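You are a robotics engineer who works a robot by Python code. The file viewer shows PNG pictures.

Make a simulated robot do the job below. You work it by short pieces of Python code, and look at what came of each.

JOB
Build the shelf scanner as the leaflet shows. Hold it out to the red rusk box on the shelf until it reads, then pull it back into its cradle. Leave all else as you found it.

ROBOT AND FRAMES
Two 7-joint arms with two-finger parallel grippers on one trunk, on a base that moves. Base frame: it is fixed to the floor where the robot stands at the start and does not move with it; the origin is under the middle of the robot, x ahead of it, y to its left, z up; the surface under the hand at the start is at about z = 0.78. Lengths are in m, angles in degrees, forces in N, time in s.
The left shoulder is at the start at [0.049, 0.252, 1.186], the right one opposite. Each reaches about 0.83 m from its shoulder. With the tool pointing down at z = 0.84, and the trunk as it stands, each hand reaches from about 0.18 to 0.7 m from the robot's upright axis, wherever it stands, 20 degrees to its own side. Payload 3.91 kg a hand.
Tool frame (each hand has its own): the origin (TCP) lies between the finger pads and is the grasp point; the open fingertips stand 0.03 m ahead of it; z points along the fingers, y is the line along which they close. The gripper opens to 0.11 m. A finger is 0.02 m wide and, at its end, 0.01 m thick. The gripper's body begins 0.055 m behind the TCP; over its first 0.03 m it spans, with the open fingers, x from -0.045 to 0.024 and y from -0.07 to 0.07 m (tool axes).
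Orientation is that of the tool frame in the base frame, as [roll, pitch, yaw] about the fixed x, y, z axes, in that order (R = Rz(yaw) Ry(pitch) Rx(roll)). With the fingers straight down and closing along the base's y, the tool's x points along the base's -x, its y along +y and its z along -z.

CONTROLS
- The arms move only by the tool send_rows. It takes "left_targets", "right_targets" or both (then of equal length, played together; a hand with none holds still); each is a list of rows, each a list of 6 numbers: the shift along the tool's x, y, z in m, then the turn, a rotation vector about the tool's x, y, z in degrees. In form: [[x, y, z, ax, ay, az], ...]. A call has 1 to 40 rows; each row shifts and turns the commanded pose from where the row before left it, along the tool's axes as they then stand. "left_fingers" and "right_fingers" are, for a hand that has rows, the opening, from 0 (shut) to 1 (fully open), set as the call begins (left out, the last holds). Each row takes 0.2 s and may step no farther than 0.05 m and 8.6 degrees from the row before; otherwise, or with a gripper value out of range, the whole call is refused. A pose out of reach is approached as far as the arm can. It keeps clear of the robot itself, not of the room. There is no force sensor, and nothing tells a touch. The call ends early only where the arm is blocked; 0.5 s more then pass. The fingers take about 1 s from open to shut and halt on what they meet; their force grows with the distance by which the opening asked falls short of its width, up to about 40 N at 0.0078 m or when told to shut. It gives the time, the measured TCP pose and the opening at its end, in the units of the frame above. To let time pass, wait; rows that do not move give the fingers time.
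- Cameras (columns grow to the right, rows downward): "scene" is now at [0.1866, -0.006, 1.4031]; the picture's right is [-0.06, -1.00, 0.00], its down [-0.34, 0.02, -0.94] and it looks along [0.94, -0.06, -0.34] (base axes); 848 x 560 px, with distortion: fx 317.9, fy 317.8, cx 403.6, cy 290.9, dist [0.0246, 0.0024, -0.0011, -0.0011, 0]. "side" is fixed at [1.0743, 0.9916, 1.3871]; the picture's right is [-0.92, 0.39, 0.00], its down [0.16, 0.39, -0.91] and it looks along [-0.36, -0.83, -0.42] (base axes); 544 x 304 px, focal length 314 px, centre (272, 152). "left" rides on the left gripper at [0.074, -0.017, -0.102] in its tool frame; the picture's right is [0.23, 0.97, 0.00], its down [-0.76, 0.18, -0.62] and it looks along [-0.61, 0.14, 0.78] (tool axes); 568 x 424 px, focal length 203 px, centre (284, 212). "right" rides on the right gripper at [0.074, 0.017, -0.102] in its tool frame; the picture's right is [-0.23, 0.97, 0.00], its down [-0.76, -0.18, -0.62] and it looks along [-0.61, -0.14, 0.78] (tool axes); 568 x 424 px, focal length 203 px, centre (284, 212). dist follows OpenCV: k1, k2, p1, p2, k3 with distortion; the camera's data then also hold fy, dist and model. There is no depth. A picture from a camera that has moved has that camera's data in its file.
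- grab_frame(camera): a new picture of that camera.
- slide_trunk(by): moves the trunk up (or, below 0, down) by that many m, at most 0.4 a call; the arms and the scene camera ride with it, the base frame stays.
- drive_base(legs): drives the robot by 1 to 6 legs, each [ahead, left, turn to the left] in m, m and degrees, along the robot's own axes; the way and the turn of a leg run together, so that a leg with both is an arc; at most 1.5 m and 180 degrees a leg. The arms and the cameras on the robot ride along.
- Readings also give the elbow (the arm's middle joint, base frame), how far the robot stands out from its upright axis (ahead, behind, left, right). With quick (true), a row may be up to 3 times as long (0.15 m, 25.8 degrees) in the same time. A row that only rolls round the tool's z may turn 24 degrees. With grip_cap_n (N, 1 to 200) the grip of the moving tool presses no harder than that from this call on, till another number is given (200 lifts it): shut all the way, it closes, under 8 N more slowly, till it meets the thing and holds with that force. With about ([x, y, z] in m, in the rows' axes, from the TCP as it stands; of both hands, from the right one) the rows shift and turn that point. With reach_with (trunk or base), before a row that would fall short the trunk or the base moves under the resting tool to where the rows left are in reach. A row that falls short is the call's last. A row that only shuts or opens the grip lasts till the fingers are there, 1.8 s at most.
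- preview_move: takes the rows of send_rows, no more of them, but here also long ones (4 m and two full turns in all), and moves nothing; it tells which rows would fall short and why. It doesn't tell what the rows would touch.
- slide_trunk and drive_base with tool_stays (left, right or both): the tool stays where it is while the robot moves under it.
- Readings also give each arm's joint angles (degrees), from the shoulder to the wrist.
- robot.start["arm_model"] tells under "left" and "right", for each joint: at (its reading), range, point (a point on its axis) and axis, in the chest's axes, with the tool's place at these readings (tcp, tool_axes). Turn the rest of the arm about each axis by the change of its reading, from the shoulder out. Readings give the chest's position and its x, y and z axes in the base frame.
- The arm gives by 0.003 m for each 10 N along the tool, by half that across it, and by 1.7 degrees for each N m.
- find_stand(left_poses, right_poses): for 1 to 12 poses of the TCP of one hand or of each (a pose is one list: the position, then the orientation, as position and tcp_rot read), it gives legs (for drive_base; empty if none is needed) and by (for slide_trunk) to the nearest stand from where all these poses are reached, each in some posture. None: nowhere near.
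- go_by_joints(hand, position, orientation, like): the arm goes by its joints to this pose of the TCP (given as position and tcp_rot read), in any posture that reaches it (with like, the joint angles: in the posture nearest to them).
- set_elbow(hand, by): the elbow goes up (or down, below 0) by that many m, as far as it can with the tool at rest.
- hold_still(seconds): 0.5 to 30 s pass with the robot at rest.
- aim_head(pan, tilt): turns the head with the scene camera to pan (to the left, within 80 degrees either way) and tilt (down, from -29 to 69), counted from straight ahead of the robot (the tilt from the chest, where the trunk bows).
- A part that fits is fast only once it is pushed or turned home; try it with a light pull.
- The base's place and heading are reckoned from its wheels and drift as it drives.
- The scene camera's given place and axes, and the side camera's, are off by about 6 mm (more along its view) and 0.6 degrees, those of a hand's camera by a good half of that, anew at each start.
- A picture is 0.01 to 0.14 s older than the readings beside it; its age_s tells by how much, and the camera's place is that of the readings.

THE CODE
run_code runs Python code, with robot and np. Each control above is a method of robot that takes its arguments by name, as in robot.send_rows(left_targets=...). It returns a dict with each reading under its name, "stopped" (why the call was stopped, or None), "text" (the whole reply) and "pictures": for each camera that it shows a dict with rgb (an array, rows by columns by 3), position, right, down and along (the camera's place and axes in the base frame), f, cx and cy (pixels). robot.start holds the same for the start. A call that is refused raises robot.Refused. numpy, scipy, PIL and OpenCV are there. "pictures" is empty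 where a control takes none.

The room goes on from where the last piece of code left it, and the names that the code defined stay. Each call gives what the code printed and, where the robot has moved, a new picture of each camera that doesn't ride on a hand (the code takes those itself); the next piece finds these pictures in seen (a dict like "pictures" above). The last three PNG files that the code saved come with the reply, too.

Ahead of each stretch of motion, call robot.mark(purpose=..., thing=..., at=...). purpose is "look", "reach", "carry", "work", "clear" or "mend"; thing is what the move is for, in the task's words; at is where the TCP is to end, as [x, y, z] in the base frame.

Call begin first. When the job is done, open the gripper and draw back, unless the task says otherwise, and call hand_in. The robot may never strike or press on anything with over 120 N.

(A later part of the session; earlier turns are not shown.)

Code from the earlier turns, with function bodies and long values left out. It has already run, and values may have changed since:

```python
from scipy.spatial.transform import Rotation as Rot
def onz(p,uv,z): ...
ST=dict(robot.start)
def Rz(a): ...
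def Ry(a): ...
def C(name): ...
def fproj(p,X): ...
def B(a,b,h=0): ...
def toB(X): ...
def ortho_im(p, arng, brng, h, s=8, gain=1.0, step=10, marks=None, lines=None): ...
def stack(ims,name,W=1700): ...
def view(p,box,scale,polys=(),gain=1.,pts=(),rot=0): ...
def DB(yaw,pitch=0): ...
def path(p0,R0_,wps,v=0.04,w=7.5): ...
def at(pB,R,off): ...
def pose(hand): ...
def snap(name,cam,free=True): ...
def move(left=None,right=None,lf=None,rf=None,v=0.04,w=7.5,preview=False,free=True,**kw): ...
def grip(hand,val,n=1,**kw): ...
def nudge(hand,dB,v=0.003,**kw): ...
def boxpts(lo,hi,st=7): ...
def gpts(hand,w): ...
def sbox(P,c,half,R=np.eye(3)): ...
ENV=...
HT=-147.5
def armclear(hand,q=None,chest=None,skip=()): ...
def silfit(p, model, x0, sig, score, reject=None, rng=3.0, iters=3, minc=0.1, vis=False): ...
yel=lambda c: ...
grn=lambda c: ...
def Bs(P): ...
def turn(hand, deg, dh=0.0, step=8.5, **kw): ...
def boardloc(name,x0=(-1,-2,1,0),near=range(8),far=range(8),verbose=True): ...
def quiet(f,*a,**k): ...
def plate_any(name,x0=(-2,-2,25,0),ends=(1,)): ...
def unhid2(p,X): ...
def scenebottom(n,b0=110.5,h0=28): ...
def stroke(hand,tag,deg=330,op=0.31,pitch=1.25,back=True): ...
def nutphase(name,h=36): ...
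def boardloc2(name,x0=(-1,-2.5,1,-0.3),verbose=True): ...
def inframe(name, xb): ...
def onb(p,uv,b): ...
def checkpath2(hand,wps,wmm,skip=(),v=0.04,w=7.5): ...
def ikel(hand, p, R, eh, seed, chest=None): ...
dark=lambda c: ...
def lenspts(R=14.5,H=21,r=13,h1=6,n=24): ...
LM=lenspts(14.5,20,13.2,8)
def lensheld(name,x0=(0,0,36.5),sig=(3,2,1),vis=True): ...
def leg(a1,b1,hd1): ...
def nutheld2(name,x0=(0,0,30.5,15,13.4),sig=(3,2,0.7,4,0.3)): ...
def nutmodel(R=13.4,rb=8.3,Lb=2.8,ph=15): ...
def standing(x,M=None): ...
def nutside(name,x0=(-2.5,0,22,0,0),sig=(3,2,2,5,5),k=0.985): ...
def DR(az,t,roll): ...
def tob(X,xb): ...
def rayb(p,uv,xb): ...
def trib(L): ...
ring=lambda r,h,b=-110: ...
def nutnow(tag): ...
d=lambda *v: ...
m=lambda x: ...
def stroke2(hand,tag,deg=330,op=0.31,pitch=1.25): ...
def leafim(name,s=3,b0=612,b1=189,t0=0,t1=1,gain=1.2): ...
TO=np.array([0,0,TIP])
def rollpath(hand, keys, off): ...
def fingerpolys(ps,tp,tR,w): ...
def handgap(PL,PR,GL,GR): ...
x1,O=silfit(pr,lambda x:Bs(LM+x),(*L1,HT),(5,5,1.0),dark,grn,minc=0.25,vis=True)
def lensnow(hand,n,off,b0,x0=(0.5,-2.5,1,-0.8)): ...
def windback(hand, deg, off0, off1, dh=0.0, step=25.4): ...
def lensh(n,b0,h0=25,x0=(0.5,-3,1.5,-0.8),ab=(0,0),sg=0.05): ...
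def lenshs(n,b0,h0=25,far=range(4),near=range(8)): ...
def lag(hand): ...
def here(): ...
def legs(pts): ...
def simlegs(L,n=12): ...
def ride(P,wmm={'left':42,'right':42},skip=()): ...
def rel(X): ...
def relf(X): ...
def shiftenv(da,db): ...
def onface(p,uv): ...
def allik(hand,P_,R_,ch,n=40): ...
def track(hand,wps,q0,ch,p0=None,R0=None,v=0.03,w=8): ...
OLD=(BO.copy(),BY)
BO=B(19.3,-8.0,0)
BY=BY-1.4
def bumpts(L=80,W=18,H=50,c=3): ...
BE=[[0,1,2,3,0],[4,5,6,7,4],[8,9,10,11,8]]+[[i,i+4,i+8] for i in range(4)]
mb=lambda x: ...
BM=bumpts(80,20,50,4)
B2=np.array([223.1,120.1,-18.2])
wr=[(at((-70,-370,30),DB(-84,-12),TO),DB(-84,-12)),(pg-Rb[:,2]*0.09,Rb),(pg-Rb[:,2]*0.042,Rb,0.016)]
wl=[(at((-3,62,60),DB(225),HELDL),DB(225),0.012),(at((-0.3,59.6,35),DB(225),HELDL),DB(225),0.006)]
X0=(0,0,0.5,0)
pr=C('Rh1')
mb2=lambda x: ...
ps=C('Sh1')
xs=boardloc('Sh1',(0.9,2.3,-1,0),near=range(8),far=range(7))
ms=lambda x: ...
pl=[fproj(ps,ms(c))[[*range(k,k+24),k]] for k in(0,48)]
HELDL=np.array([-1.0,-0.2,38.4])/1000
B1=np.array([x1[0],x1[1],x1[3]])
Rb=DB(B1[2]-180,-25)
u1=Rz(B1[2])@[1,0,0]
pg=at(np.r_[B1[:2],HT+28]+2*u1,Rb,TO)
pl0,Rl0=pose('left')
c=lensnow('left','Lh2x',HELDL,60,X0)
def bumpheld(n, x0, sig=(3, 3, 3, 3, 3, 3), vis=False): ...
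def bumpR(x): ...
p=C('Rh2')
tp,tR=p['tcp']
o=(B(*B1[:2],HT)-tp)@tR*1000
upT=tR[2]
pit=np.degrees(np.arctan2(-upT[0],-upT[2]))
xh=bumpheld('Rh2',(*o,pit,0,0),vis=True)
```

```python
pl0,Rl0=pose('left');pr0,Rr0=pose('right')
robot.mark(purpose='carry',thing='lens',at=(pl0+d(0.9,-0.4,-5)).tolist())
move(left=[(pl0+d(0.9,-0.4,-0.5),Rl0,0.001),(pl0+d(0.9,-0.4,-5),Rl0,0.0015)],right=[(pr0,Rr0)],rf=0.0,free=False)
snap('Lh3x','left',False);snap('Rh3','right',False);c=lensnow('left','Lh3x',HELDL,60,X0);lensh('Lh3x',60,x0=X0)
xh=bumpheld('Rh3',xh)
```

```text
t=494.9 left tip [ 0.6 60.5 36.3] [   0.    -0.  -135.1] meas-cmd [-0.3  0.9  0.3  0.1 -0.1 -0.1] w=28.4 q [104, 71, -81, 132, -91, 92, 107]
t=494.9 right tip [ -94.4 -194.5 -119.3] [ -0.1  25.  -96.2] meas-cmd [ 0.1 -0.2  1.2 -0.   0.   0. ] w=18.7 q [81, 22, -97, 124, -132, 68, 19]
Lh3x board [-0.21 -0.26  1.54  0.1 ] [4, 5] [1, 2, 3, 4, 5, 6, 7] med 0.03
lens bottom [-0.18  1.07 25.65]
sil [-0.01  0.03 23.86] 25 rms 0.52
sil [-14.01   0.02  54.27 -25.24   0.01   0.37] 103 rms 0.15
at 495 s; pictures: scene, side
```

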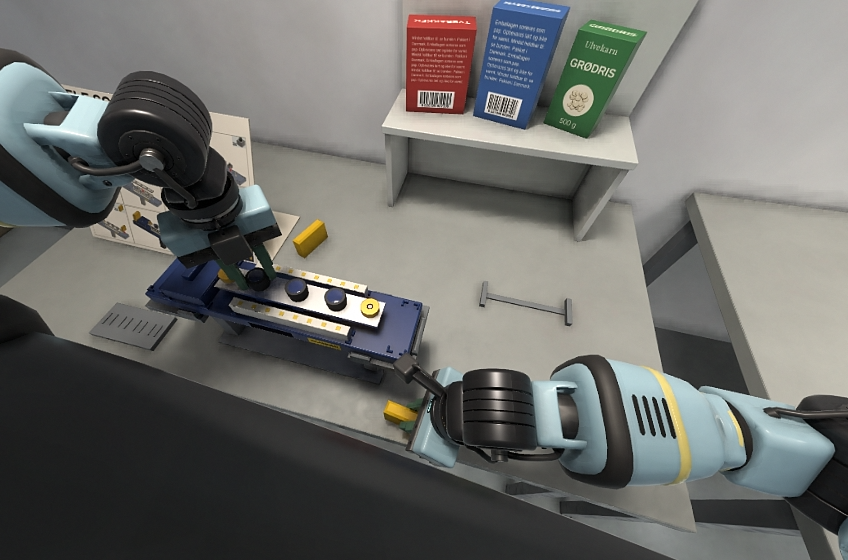

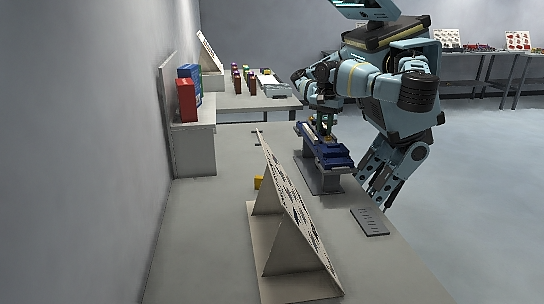

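```python
HELD=HELDL=np.array([-1.3,-0.2,38.9])/1000
robot.mark(purpose='work',thing='lens',at=(pose('left')[0]+d(0,-0.6,-3.6)).tolist())
nudge('left',(0,-0.6,-3.6),0.003,free=False)
snap('Lh4x','left',False);c=lensnow('left','Lh4x',HELDL,60,X0)
turn('left',-270,-0.75,step=25.4,quick=True);snap('Lh5x','left',False);c=lensnow('left','Lh5x',HELDL,60,X0);lensh('Lh5x',60,x0=X0)
```

```text
t=495.4 left tip [ 0.6 59.9 32.7] [   0.    -0.  -135.1] meas-cmd [-0.4  1.3  3.9  0.2 -0.2  0. ] w=28.4 q [103, 71, -81, 131, -91, 93, 107]
Lh4x board [-0.18 -0.25  1.48  0.15] [4, 5] [1, 2, 3, 4, 5, 6, 7] med 0.04
lens bottom [-0.38  0.82 25.18]
t=498.2 left tip [-1.3 60.1 31.9] [  0.   -0.  -45.1] meas-cmd [-0.8  1.1  3.1  0.  -0.  -0. ] w=28.4 q [106, 72, -84, 132, -91, 92, -162]
Lh5x board [-0.55 -0.57  0.44  0.11] [1, 2, 3, 4, 5, 6, 7] [5] med 0.05
lens bottom [-0.62  0.77 24.7 ]
sil [-0.01  0.48 23.65] 31 rms 0.56
at 498 s; pictures: scene, side
```

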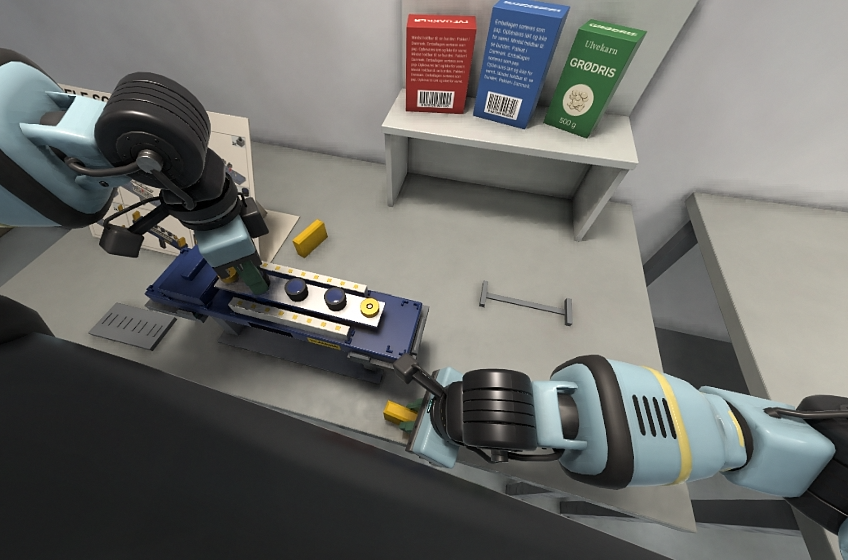

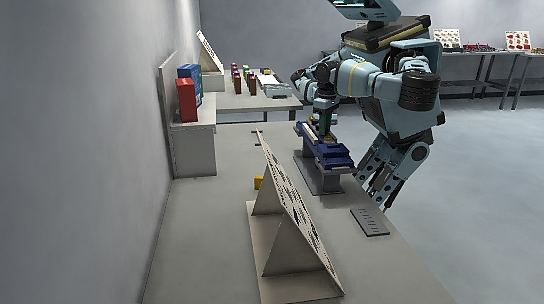

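```python
nudge('left',(0,0.3,3.2),0.004,free=False)
grip('left',0.33);HELD=np.array([0,0,0.0379]);windback('left',325,HELDL,HELD);snap('Lh6','left',False);lensheld('Lh6',(0,0,37.9),(3,2,0.1),vis=False)
stroke2('left','Lh7',325,0.33,1.0);lensh('Lh7a',60.8,23.5,X0)
stroke2('left','Lh8',325,0.33,1.0);lensh('Lh8a',60.8,22.5,X0)
stack([view(C(n),(240,135,330,220),6,gain=2.5) for n in('Lh6','Lh7b','Lh8b')],'a.png')
```

```text
t=498.6 left tip [-1.3 60.4 35.1] [  0.   -0.  -45.1] meas-cmd [-0.8  0.8 -0.1 -0.   0.   0. ] w=28.4 q [106, 72, -84, 132, -91, 92, -162]
t=499.2 left grip w=36.5 meas-cmd [-1.   0.7  0.1 -0.   0.   0. ] None
t=502.5 left tip [-0.5 59.4 34.1] [  0.   -0.  -80.1] meas-cmd [ 0.1  1.  -0.6 -0.2 -0.2  0.2] w=36.5 q [106, 72, -84, 132, -91, 91, 163]
sil [ 0.52 -0.95 36.55] 55 rms 0.65
t=503.0 left grip w=28.4 meas-cmd [-0.1  0.8 -0.5 -0.2 -0.2  0.2] None
t=506.1 left tip [-0.5 59.4 33.2] [  0.   -0.  -45.1] meas-cmd [ 0.3  0.4 -0.7 -0.  -0.2 -0.1] w=28.4 q [105, 71, -84, 132, -92, 92, -162]
t=506.6 left grip w=36.4 meas-cmd [-0.5  0.8 -2.4  0.1 -0.1 -0.2] None
t=509.6 left tip [-0.5 59.4 33.2] [  0.   -0.  -80.1] meas-cmd [ 0.1  0.7 -1.4 -0.  -0.2  0.1] w=36.4 q [106, 71, -84, 132, -91, 92, 163]
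sil [-0.05  0.   22.99] 32 rms 0.57
t=510.2 left grip w=28.6 meas-cmd [ 0.1  0.6 -1.9  0.  -0.2  0.1] None
t=513.3 left tip [-0.5 59.4 32.3] [  0.   -0.  -45.1] meas-cmd [-0.1  0.1 -0.7  0.  -0.2 -0.3] w=28.6 q [105, 71, -84, 132, -92, 91, -162]
t=513.8 left grip w=36.6 meas-cmd [ 0.2  1.6 -1.2  0.  -0.2  0. ] None
t=516.9 left tip [-0.5 59.4 32.3] [  0.   -0.  -80.1] meas-cmd [ 0.3  0.3 -0.3 -0.1 -0.3  0.2] w=36.6 q [107, 72, -85, 132, -91, 91, 163]
sil [-0.05  0.01 22.25] 33 rms 0.58
at 517 s; pictures: scene, side, a.png
```

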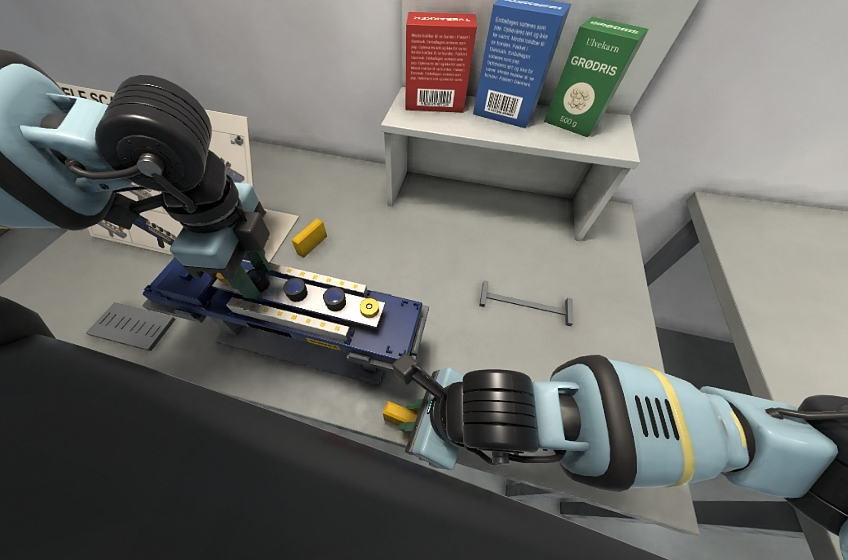

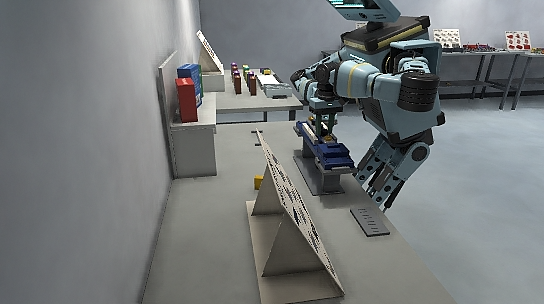

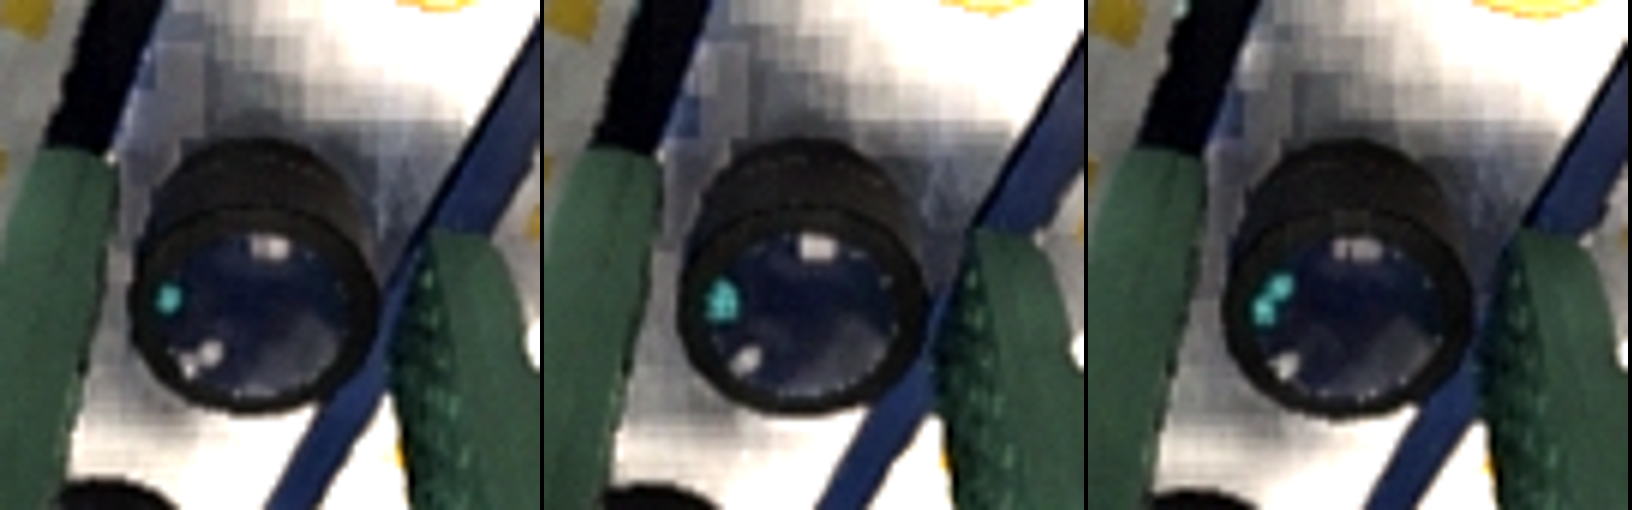

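```python
grip('left',0.0)
turn('left',-215,-0.6,step=24,quick=True);snap('Lh9','left',False)
turn('left',-78,-0.15);snap('Lh10','left',False)
stack([view(C(n),(245,140,325,215),10,gain=2.5) for n in('Lh9','Lh10')],'a.png')
```

```text
t=517.4 left grip w=28.4 meas-cmd [ 0.4  0.3 -0.8 -0.1 -0.3  0.2] None
t=519.6 left tip [-0.5 59.4 31.7] [ 0.  -0.  64.9] meas-cmd [-0.5  0.3 -1.7  0.   0.2  0.4] w=28.4 q [105, 71, -84, 132, -91, 92, -52]
t=522.0 left tip [-0.5 59.4 31.5] [  0.   -0.  -13.1] meas-cmd [-0.4  0.4 -2.1 -0.1 -0.2  0.8] w=28.4 q [103, 71, -82, 132, -92, 91, -130]
at 522 s; pictures: scene, side, a.png
```

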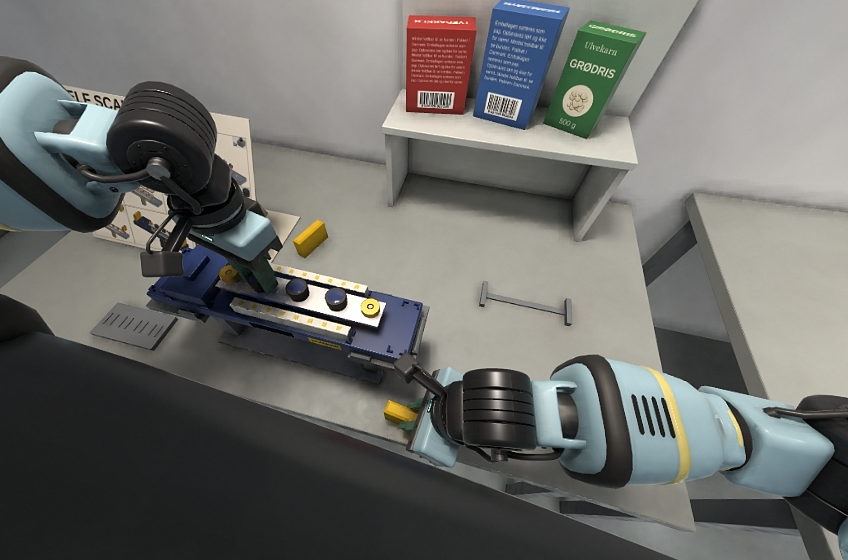

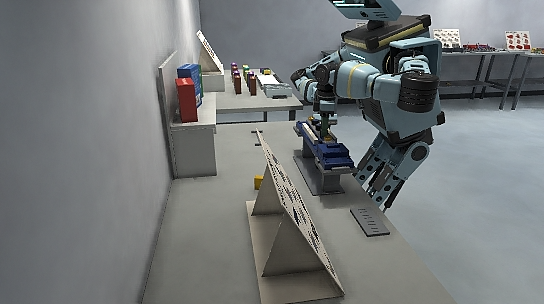

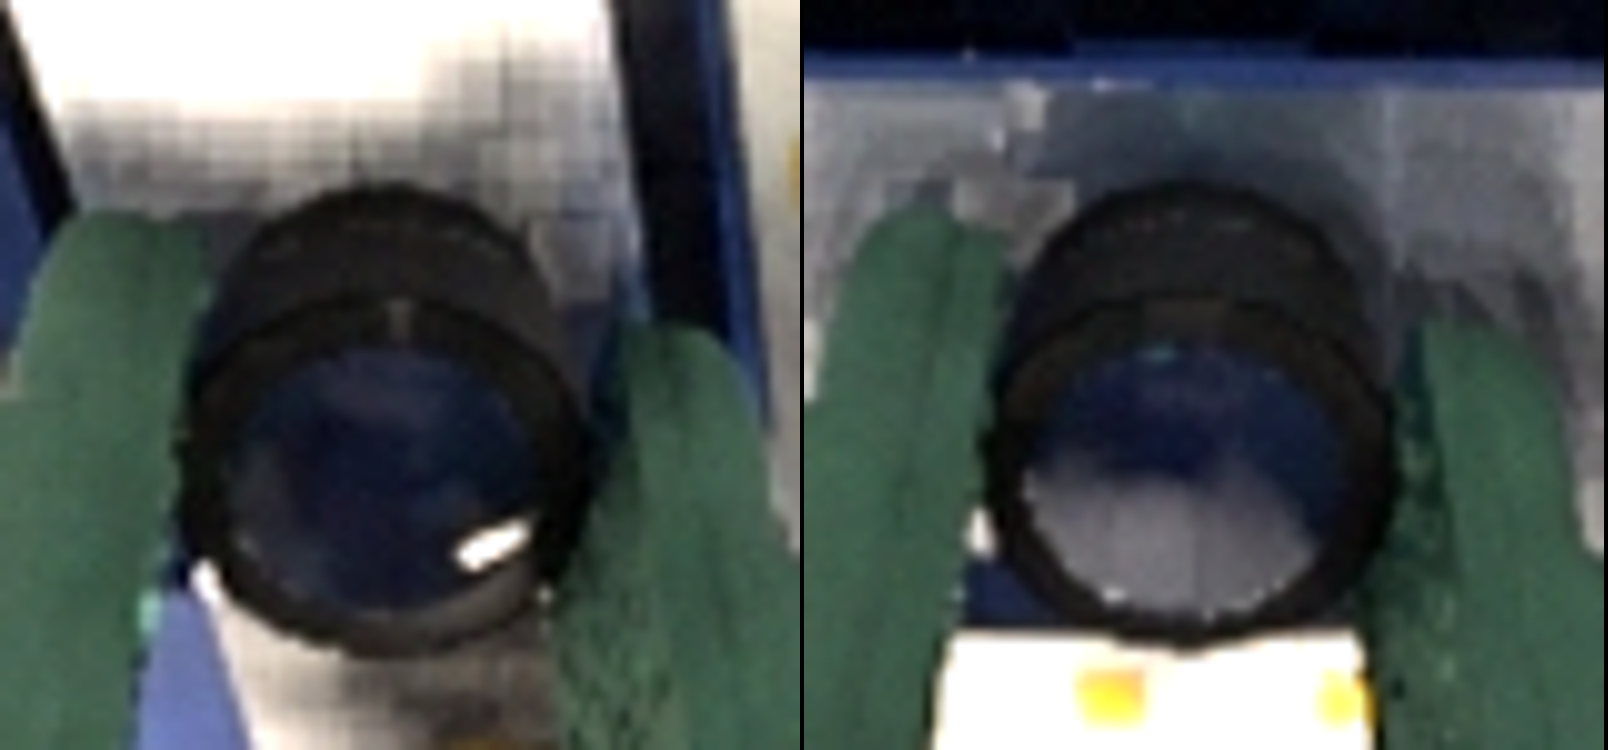

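```python
turn('left',-20,0);snap('Lh11','left',False)
from contextlib import contextmanager
@contextmanager
def oldframe():
    global BO,BY
    k=(BO,BY);BO,BY=OLD
    try: yield
    finally: BO,BY=k
def boardview(n,arng,brng,h,x0,s=12,gain=3,lines=None):
    global BO,BY
    xb=boardloc2(n,x0);p=C(n);k=(BO,BY);BO=B(*xb[:3]);BY=BY+xb[3]
    try: return ortho_im(p,arng,brng,h,s=s,gain=gain,step=0,lines=lines)
    finally: BO,BY=k
rect=lambda b0,L=40,W=10:[[(-L,b0-W),(L,b0-W),(L,b0+W),(-L,b0+W),(-L,b0-W)]]
with oldframe():
    ims=[boardview(n,(-52,52),(-180,-142),5,(1,-3.5,1,-0.9),s=10,gain=g,lines=rect(-161)) for n,g in(('Rf0',2.5),('Rf4',2.5),('Rf9',2.5),('Rf1',2.5))]
stack(ims,'a.png')
```

```text
t=522.9 left tip [-0.5 59.4 31.5] [  0.   -0.  -33.1] meas-cmd [ 0.   0.2 -1.6 -0.1 -0.1  0.9] w=28.4 q [104, 71, -83, 132, -92, 91, -149]
Rf0 board [ 2.87 -4.22  0.94 -1.14] [0, 1, 2, 3, 4, 5, 6, 7] [1, 4, 5, 6, 7] med 0.10
Rf4 board [ 0.74 -2.94  2.32 -0.87] [0, 2, 3, 4] [0, 1, 2, 3, 4, 5, 6, 7] med 0.07
Rf9 board [ 0.36 -2.74  1.48 -1.08] [1, 4, 5, 6, 7] [0, 1, 2, 3, 4, 5, 6, 7] med 0.11
Rf1 board [ 1.42 -4.1   1.41 -1.04] [0, 1, 2, 3, 4, 5, 6, 7] [2, 3] med 0.06
at 523 s; pictures: scene, side, a.png
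```

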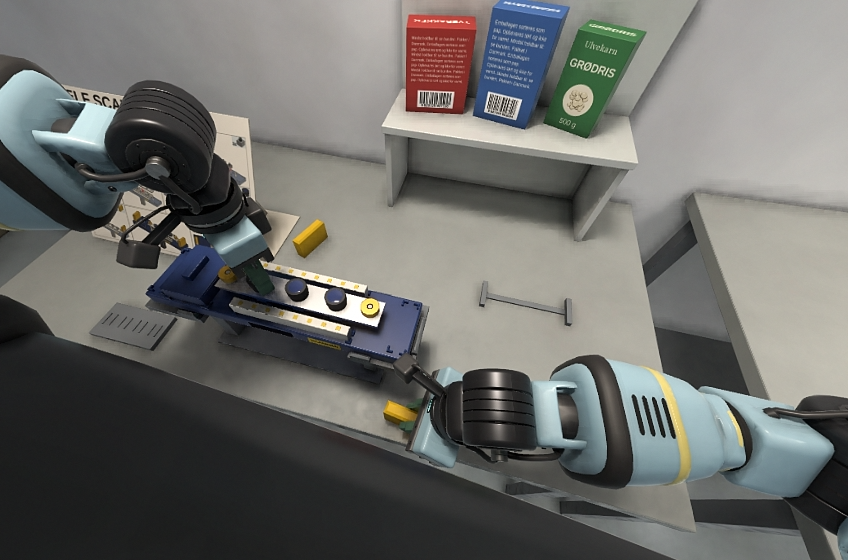

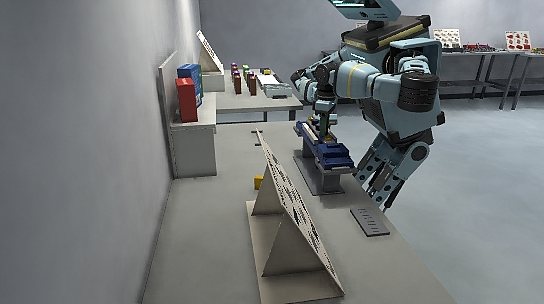

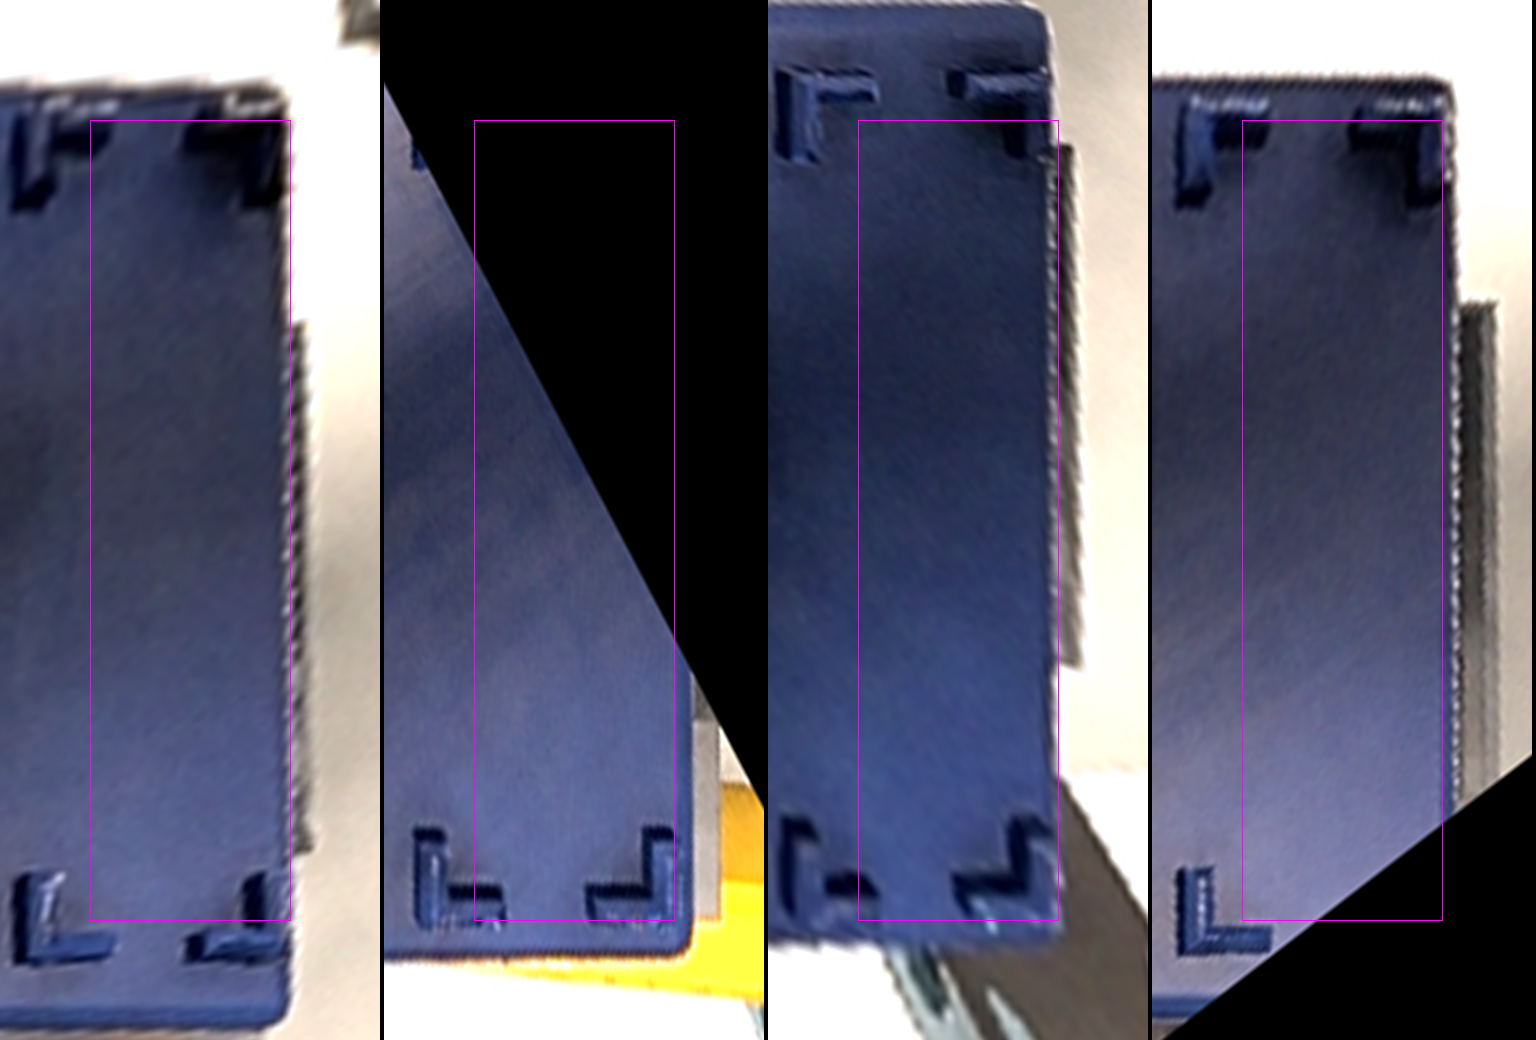

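```python
with oldframe():
    ims=[boardview(n,(-52,52),(-178,-140),1.7,(1,-3.5,1,-0.9),s=10,gain=g,lines=rect(-158.9)) for n,g in(('Rf0',2.5),('Rf4',2.5),('Rf9',2.5),('Rf1',2.5))]
stack(ims,'a.png')
ims=[]
with oldframe():
    for n in('Le9','Le10','Le11'):
        ims.append(boardview(n,(-52,52),(204,242),1.7,(1,-3,1,-0.9),s=10,gain=2.5,lines=rect(223)))
for n in('Lh0','Lh11','Lh10'): ims.append(boardview(n,(-52,52),(204,242),1.7,X0,s=10,gain=2.5,lines=rect(223)))
stack(ims[:4],'b.png');stack(ims[4:],'c.png')
```

```text
Rf0 board [ 2.87 -4.22  0.94 -1.14] [0, 1, 2, 3, 4, 5, 6, 7] [1, 4, 5, 6, 7] med 0.10
Rf4 board [ 0.74 -2.94  2.32 -0.87] [0, 2, 3, 4] [0, 1, 2, 3, 4, 5, 6, 7] med 0.07
Rf9 board [ 0.36 -2.74  1.48 -1.08] [1, 4, 5, 6, 7] [0, 1, 2, 3, 4, 5, 6, 7] med 0.11
Rf1 board [ 1.42 -4.1   1.41 -1.04] [0, 1, 2, 3, 4, 5, 6, 7] [2, 3] med 0.06
Le9 board [ 0.54 -1.84  0.73 -0.98] [0, 3, 6, 7] [0, 1, 2, 3, 4, 5, 6, 7] med 0.09
Le10 board [ 1.38 -3.24  1.56 -0.84] [0, 1, 2, 3, 4, 5, 6, 7] [0, 1, 3, 4, 7] med 0.12
Le11 board [ 0.3  -3.09  1.41 -0.85] [0, 1, 2, 3, 4, 5, 6, 7] [2, 5, 6, 7] med 0.09
Lh0 board [-0.31 -0.63  0.13  0.02] [4, 6, 7] [0, 1, 2, 3, 4, 5, 6, 7] med 0.04
Lh11 board [-0.56 -0.95  0.98 -0.07] [0, 1, 2, 3, 4, 5, 6, 7] [5, 6] med 0.06
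Lh10 board [-0.84 -0.93  0.39  0.  ] [0, 1, 2, 3, 4, 5, 6, 7] [1, 2, 3, 6] med 0.15
at 523 s; pictures: a.png, b.png, c.png
```

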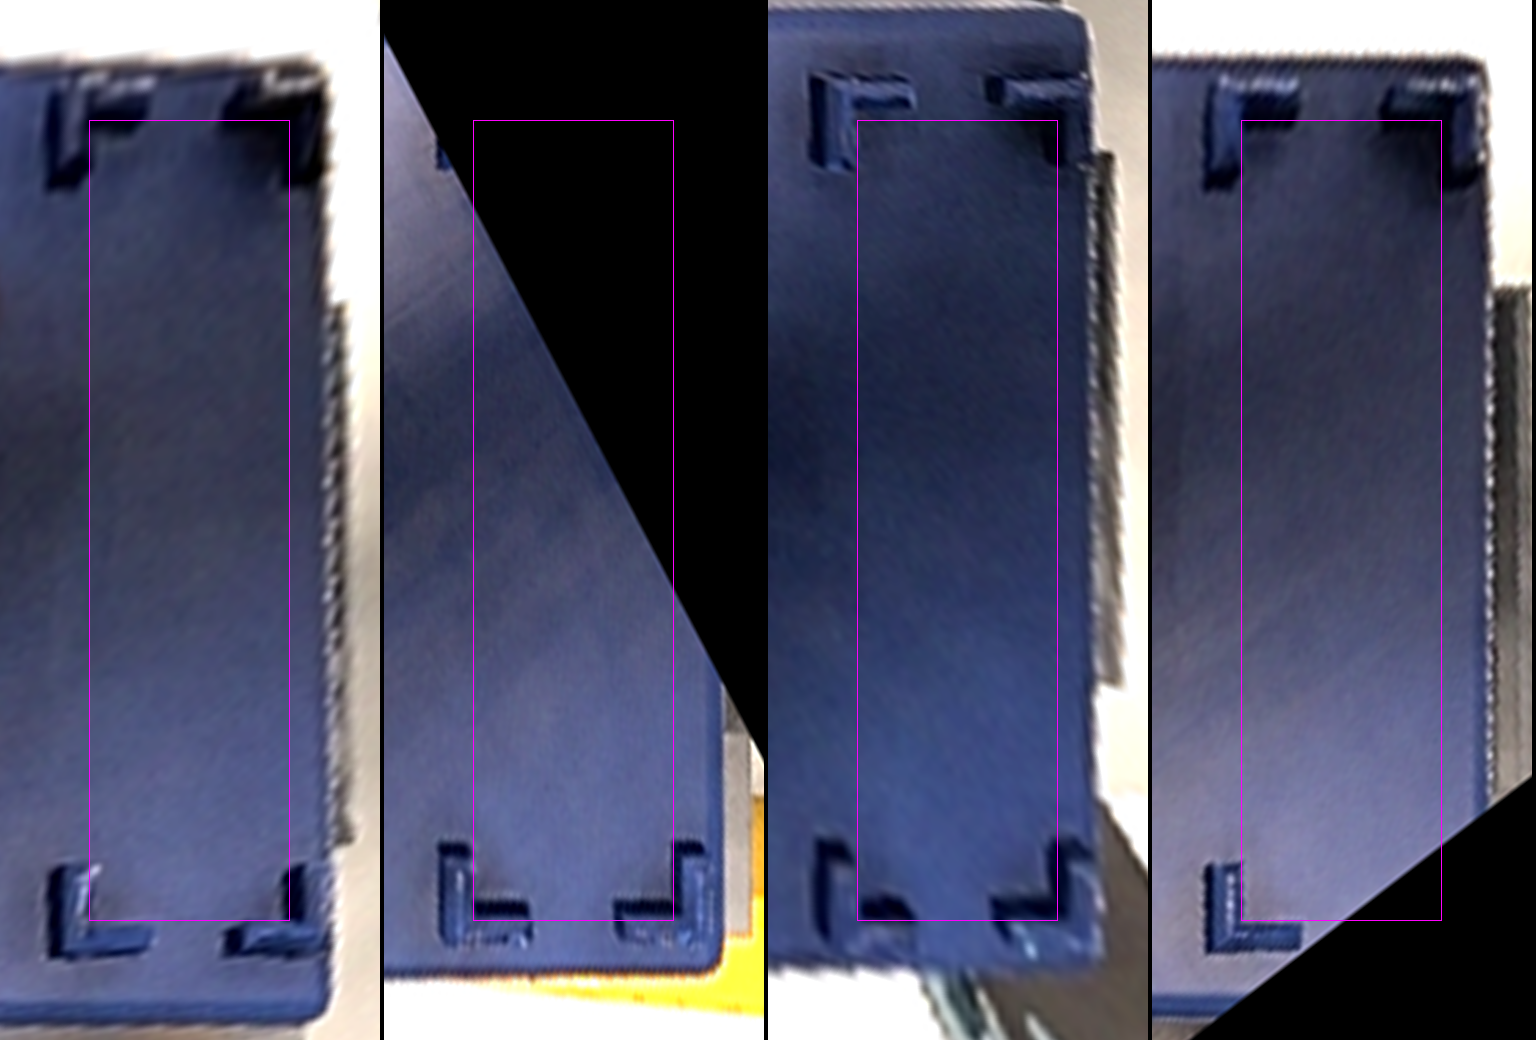

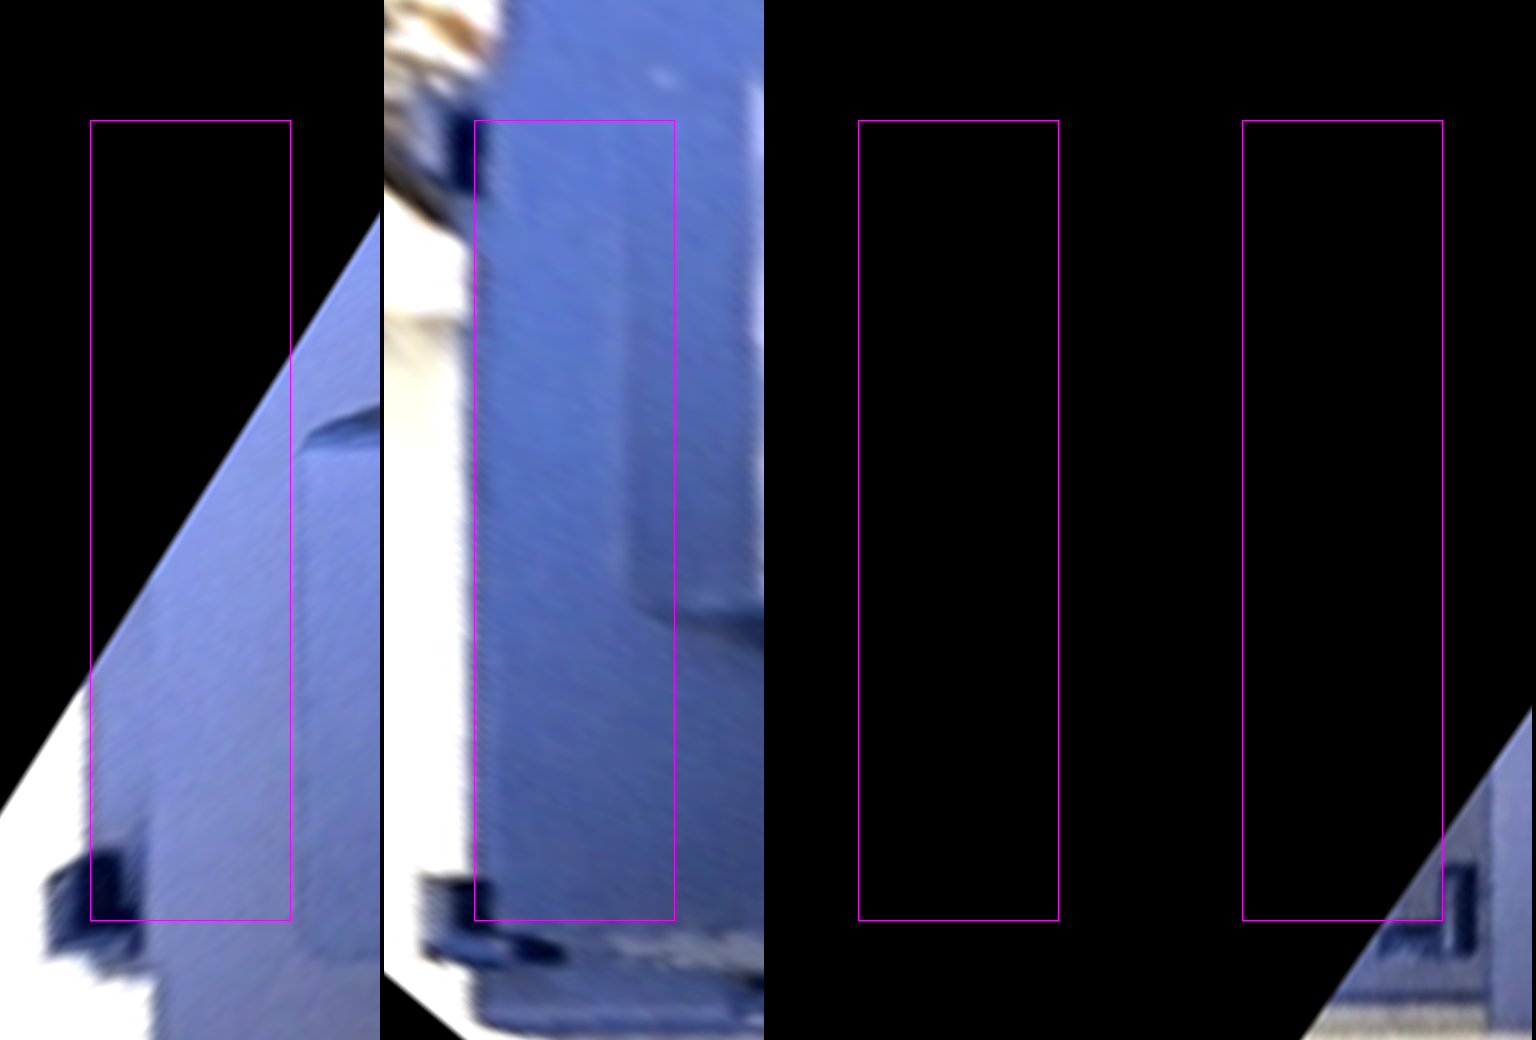

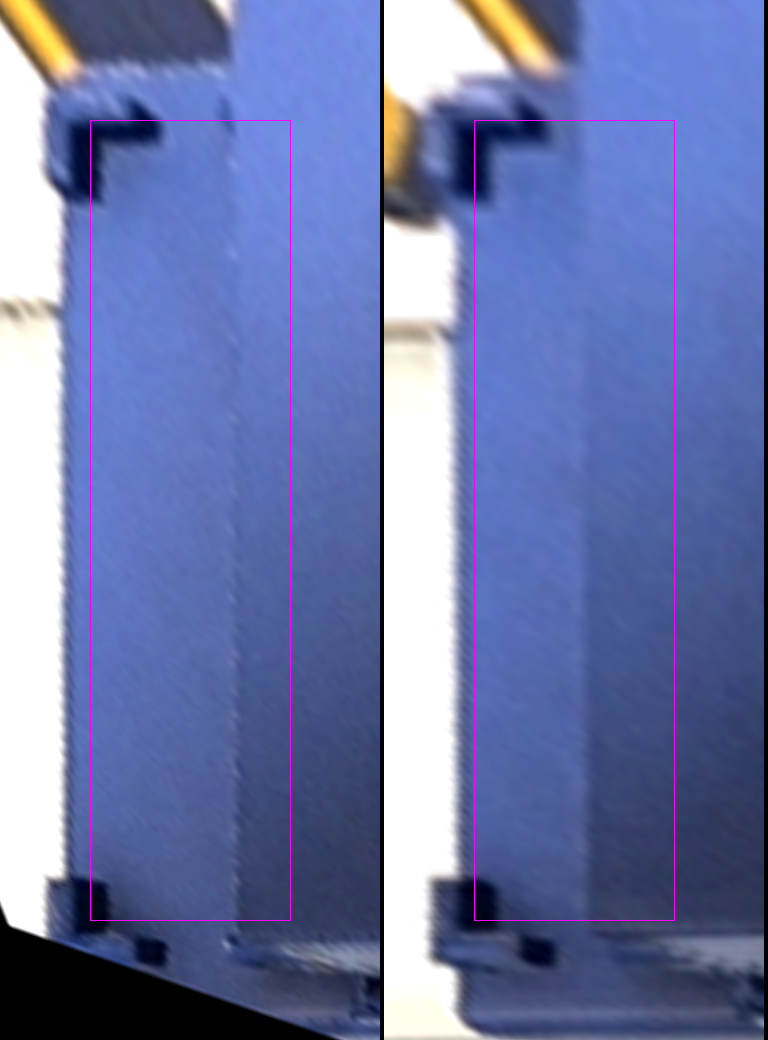

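```python
ENV['lensL']=(np.array([0,60.8,32.]),np.array([14.5,14.5,11]),np.eye(3))
HB1=np.array(xh[:3])/1000;pit1=-25.1
c0=toB(pose('right')[0]+pose('right')[1]@HB1);print(c0)
K=[(-98,-222,-80,-93),(-90,-235,0,-62),(-45,-198,28,-18),(-4,-162,24,0),(0.3,-158.9,9,0)]
wr=[(at(k[:3],DB(k[3],pit1),HB1),DB(k[3],pit1)) for k in K];wr[-1]+=(0.008,)
checkpath2('right',wr,20,v=0.03,w=8)
def heldroom(hand,wps,Pts,skip=(),v=0.03,w=8):
    out=[]
    for q,Q in path(*pose(hand),wps,v,w):
        P=toB(q+Pts@Q.T/1000);ds={k:sbox(P,*e).min() for k,e in ENV.items() if k not in skip};k=min(ds,key=ds.get);out.append((round(ds[k]),k))
    return out
BP=boxpts((-40,-10,0),(40,10,50),8)
print(heldroom('right',wr,BP@bumpR(xh).T+xh[:3]))
wl=rollpath('left',[(-0.5,59.4,31.5,-33),(-0.5,59.4,64,-28),(100,80,62,50),(205,108,0,130),(*B2[:2],HT+100,B2[2]+180),(*B2[:2],HT+64,B2[2]+180)],TO)
checkpath2('left',wl+[(at((*B2[:2],HT+29),DB(B2[2]+180),TO),DB(B2[2]+180))],40,skip=('bump2','m60','lensL'),v=0.03,w=8)
r=move(left=wl+[(at((*B2[:2],HT+29),DB(B2[2]+180),TO),DB(B2[2]+180))],right=wr,preview=True,v=0.03,w=8)
PL=path(*pose('left'),wl,0.03,8);PR=path(*pose('right'),wr,0.03,8);print(len(PL),len(PR),handgap(PL,PR,gpts('left',42)[0],gpts('right',20)[0]))
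for eh in(250,170,120):
    q,e=ikel('left',at((*B2[:2],HT+29),DB(B2[2]+180),TO),DB(B2[2]+180),eh,[100,40,-90,60,-90,75,10]);print(np.round(q),round(e,1),armclear('left',q))
```

```text
[ -94.6487 -196.5325 -148.155 ]
least room 13.4 plate tip row 17 of 18 [29, 30, 30, 29, 30, 39, 50, 51, 48, 45, 43, 44, 45, 45, 33, 23, 17, 13]
[(46, 'cradleR'), (31, 'cradleR'), (29, 'cradleR'), (32, 'cradleR'), (35, 'cradleR'), (38, 'cradleR'), (40, 'cradleR'), (37, 'cradleR'), (33, 'cradleR'), (31, 'cradleR'), (31, 'guides'), (27, 'guides'), (24, 'guides'), (22, 'guides'), (20, 'guides'), (18, 'guides'), (11, 'guides'), (4, 'guides')]
least room 10.8 nutL tip row 0 of 30 [10, 21, 25, 25, 26, 28, 32, 36, 40, 41, 43, 46, 49, 53, 60, 69, 79, 71, 58, 47, 38, 30, 23, 18, 14, 11, 11, 11, 15, 21]
30 rows: every row is in reach
28 18 [191, 198, 206, 210, 211, 216, 205, 193, 184, 180, 172, 164, 156, 141, 126, 121, 127, 140, 160, 168, 174, 181, 187, 193, 199, 205, 210, 213]
[ 114.   39. -127.   66.  -72.   59.    5.] 0.0 (31, 'leaflet', 11, array([-35., 198., 250.]), array([223., 120., 101.]))
[  91.   44.  -82.   66. -101.   78.    6.] 0.0 (31, 'leaflet', 11, array([-62., 216., 170.]), array([223., 120., 101.]))
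[  78.   40.  -56.   66. -117.   89.    2.] 0.0 (21, 'rib', 4, array([-74., 203., 120.]), array([223., 120., 101.]))
at 523 s; pictures: scene, side
```

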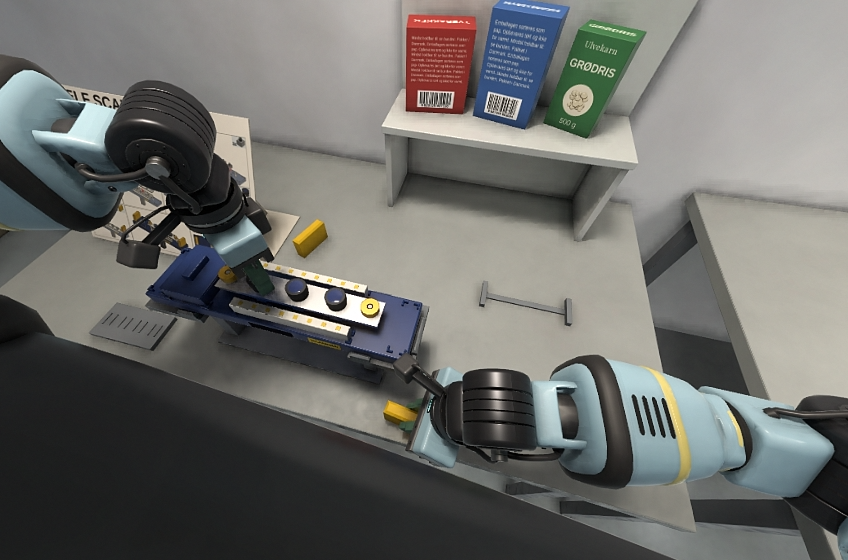

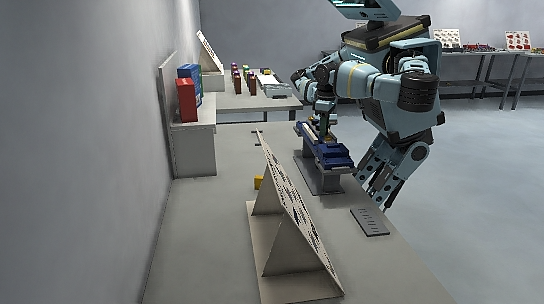

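```python
ps=C('Sh0')
view(ps,(225,100,305,275),6).save('a.png')
print(np.round(toB(onz(ps,(245.3,115.2),B(0,0,115)[2]))),np.round(toB(onz(ps,(297.3,214.7),B(0,0,HT)[2]))),ENV['leaflet'])
u2=Rz(B2[2])@[1,0,0]
for pit,sh in((0,0),(0,6),(10,2),(15,0)):
    R_=DB(B2[2]+180,pit);pg2=at(np.r_[B2[:2],HT+28]+sh*u2,R_,TO)
    w_=rollpath('left',[(-0.5,59.4,31.5,-33),(-0.5,59.4,64,-28),(100,70,62,50),(205,80,5,130)],TO)+[(pg2-R_[:,2]*0.07+d(-4,-14,0),R_),(pg2-R_[:,2]*0.035,R_),(pg2,R_)]
    print(pit,sh);checkpath2('left',w_,36,skip=('bump2','m60','lensL','nutL'),v=0.03,w=8)
    q,e=ikel('left',pg2,R_,170,[100,40,-90,60,-90,75,10]);print(np.round(q),round(e,1),armclear('left',q))
```

```text
[261. 193. 115.] [ 304.  197. -147.] (array([180.1548, 405.3798, -15.    ]), array([  2, 213, 149]), array([[ 0.8754, -0.0157,  0.4832],
       [ 0.0138,  0.9999,  0.0076],
       [-0.4833,  0.    ,  0.8755]]))
0 0
least room 12.8 leaflet body row 27 of 30 [16, 22, 25, 27, 28, 32, 39, 39, 39, 41, 44, 47, 50, 55, 62, 71, 82, 88, 80, 72, 64, 57, 48, 39, 31, 24, 18, 12, 15, 21]
[  91.   44.  -83.   65. -100.   78.    6.] 0.0 (31, 'leaflet', 11, array([-62., 216., 170.]), array([223., 120., 100.]))
0 6
least room 16.1 lensM tip row 0 of 30 [16, 22, 25, 27, 28, 32, 39, 39, 39, 41, 44, 47, 50, 55, 62, 71, 82, 88, 80, 72, 64, 57, 48, 40, 33, 26, 20, 16, 20, 22]
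[  92.   43.  -83.   63. -100.   78.    5.] 0.0 (31, 'leaflet', 11, array([-57., 210., 170.]), array([229., 118., 100.]))
10 2
least room 16.1 lensM tip row 0 of 31 [16, 22, 25, 27, 28, 32, 39, 39, 39, 41, 44, 47, 50, 55, 62, 71, 82, 88, 80, 72, 64, 58, 52, 47, 43, 40, 37, 34, 34, 33, 32]
[ 93.  35. -84.  50. -98.  87.  -0.] 0.0 (35, 'leaflet', 8, array([-32., 170., 170.]), array([261., 108.,  96.]))
15 0
least room 16.1 lensM tip row 0 of 31 [16, 22, 25, 27, 28, 32, 39, 39, 39, 41, 44, 47, 50, 55, 62, 71, 82, 88, 80, 72, 64, 58, 53, 49, 47, 46, 46, 45, 44, 41, 40]
[ 94.  30. -86.  40. -97.  91.  -4.] 0.0 (36, 'leaflet', 8, array([-19., 143., 170.]), array([277., 102.,  92.]))
at 523 s; pictures: a.png
```

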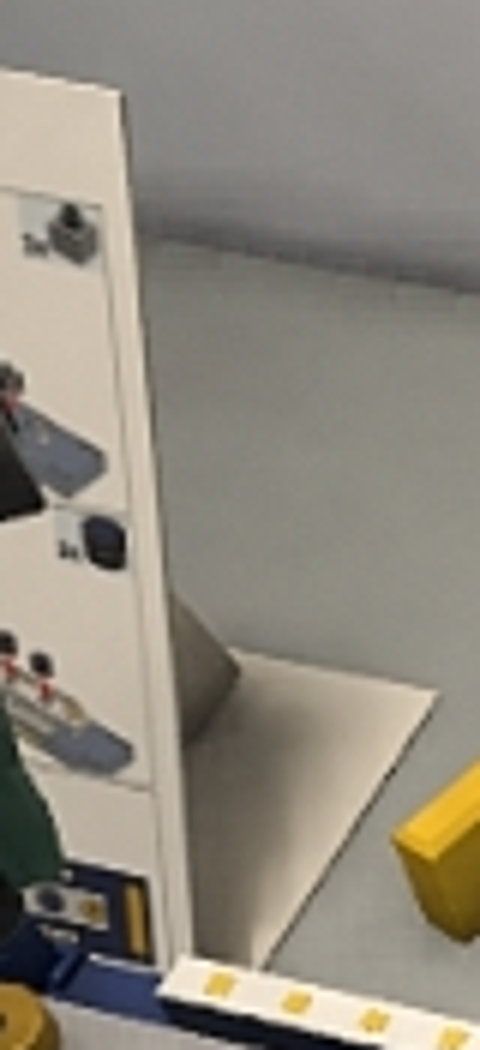

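```python
R2=DB(B2[2]+180,10);pg2=at(np.r_[B2[:2],HT+28],R2,TO)
wl=rollpath('left',[(-0.5,59.4,31.5,-33),(-0.5,59.4,64,-28),(100,72,62,50),(205,85,5,130)],TO)+[(pg2-R2[:,2]*0.07+d(-4,-12,0),R2),(pg2-R2[:,2]*0.036,R2,0.018)]
wr=[(at(k[:3],DB(k[3],pit1),HB1),DB(k[3],pit1),vv) for k,vv in zip(K,(0.02,0.02,0.016,0.012,0.005))]
r=move(left=wl,right=wr,preview=True,v=0.03,w=8)
PL=path(*pose('left'),wl,0.03,8);PR=path(*pose('right'),wr,0.03,8);print(len(PL),len(PR),min(handgap(PL,PR,gpts('left',42)[0],gpts('right',20)[0])))
if 'every row' in r['text']:
    robot.mark(purpose='clear',thing='lens',at=wl[0][0].tolist())
    grip('left',0.35)
    robot.mark(purpose='carry',thing='bumper',at=at((0.3,-158.9,-2),DB(0,pit1),HB1).tolist())
    move(left=wl,right=wr,v=0.03,w=8)
    print(armclear('left'))
    snap('Li0','left');snap('Ri0','right');snap('Si0','scene')
    xh=bumpheld('Ri0',xh)
    p=C('Li0');x2,O=silfit(p,mb2,(*B2[:2],HT,B2[2]),(5,5,2,5),yel,grn,vis=True,iters=5)
    stack([view(p,(0,0,568,424),1.48,polys=[fproj(p,mb2(x2))[e] for e in BE]),view(C('Ri0'),(0,0,568,424),1.48,gain=1.5),view(C('Si0'),(330,260,460,385),6,gain=1.6)],'a.png')
```

```text
30 rows: every row is in reach
30 24 156
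t=523.4 left grip w=38.3 meas-cmd [ 0.5  0.3 -2.2 -0.1 -0.  -0.1] None
t=529.9 left tip [229.4 118.3 -84.2] [ -0.  -10.  161.8] meas-cmd [ 1.6 -0.1 -0.7  0.1  0.1  0.1] w=38.3 q [98, 36, -88, 52, -95, 89, 1]
t=529.9 right tip [  -1.9 -159.1   38.2] [ 0.  25.1 -0. ] meas-cmd [-1.1 -0.8  1.4  0.  -0.  -0.1] w=18.7 q [104, -3, -84, 77, -74, 100, -100]
(41, 'leaflet', 10, array([-28., 175., 191.]), array([266., 104., 130.]))
sil [-13.56   0.    55.23 -23.87  -0.2    0.35] 95 rms 0.15
sil [ 224.78  121.79 -146.93  -18.4 ] 129 rms 0.28
at 530 s; pictures: scene, side, a.png
```

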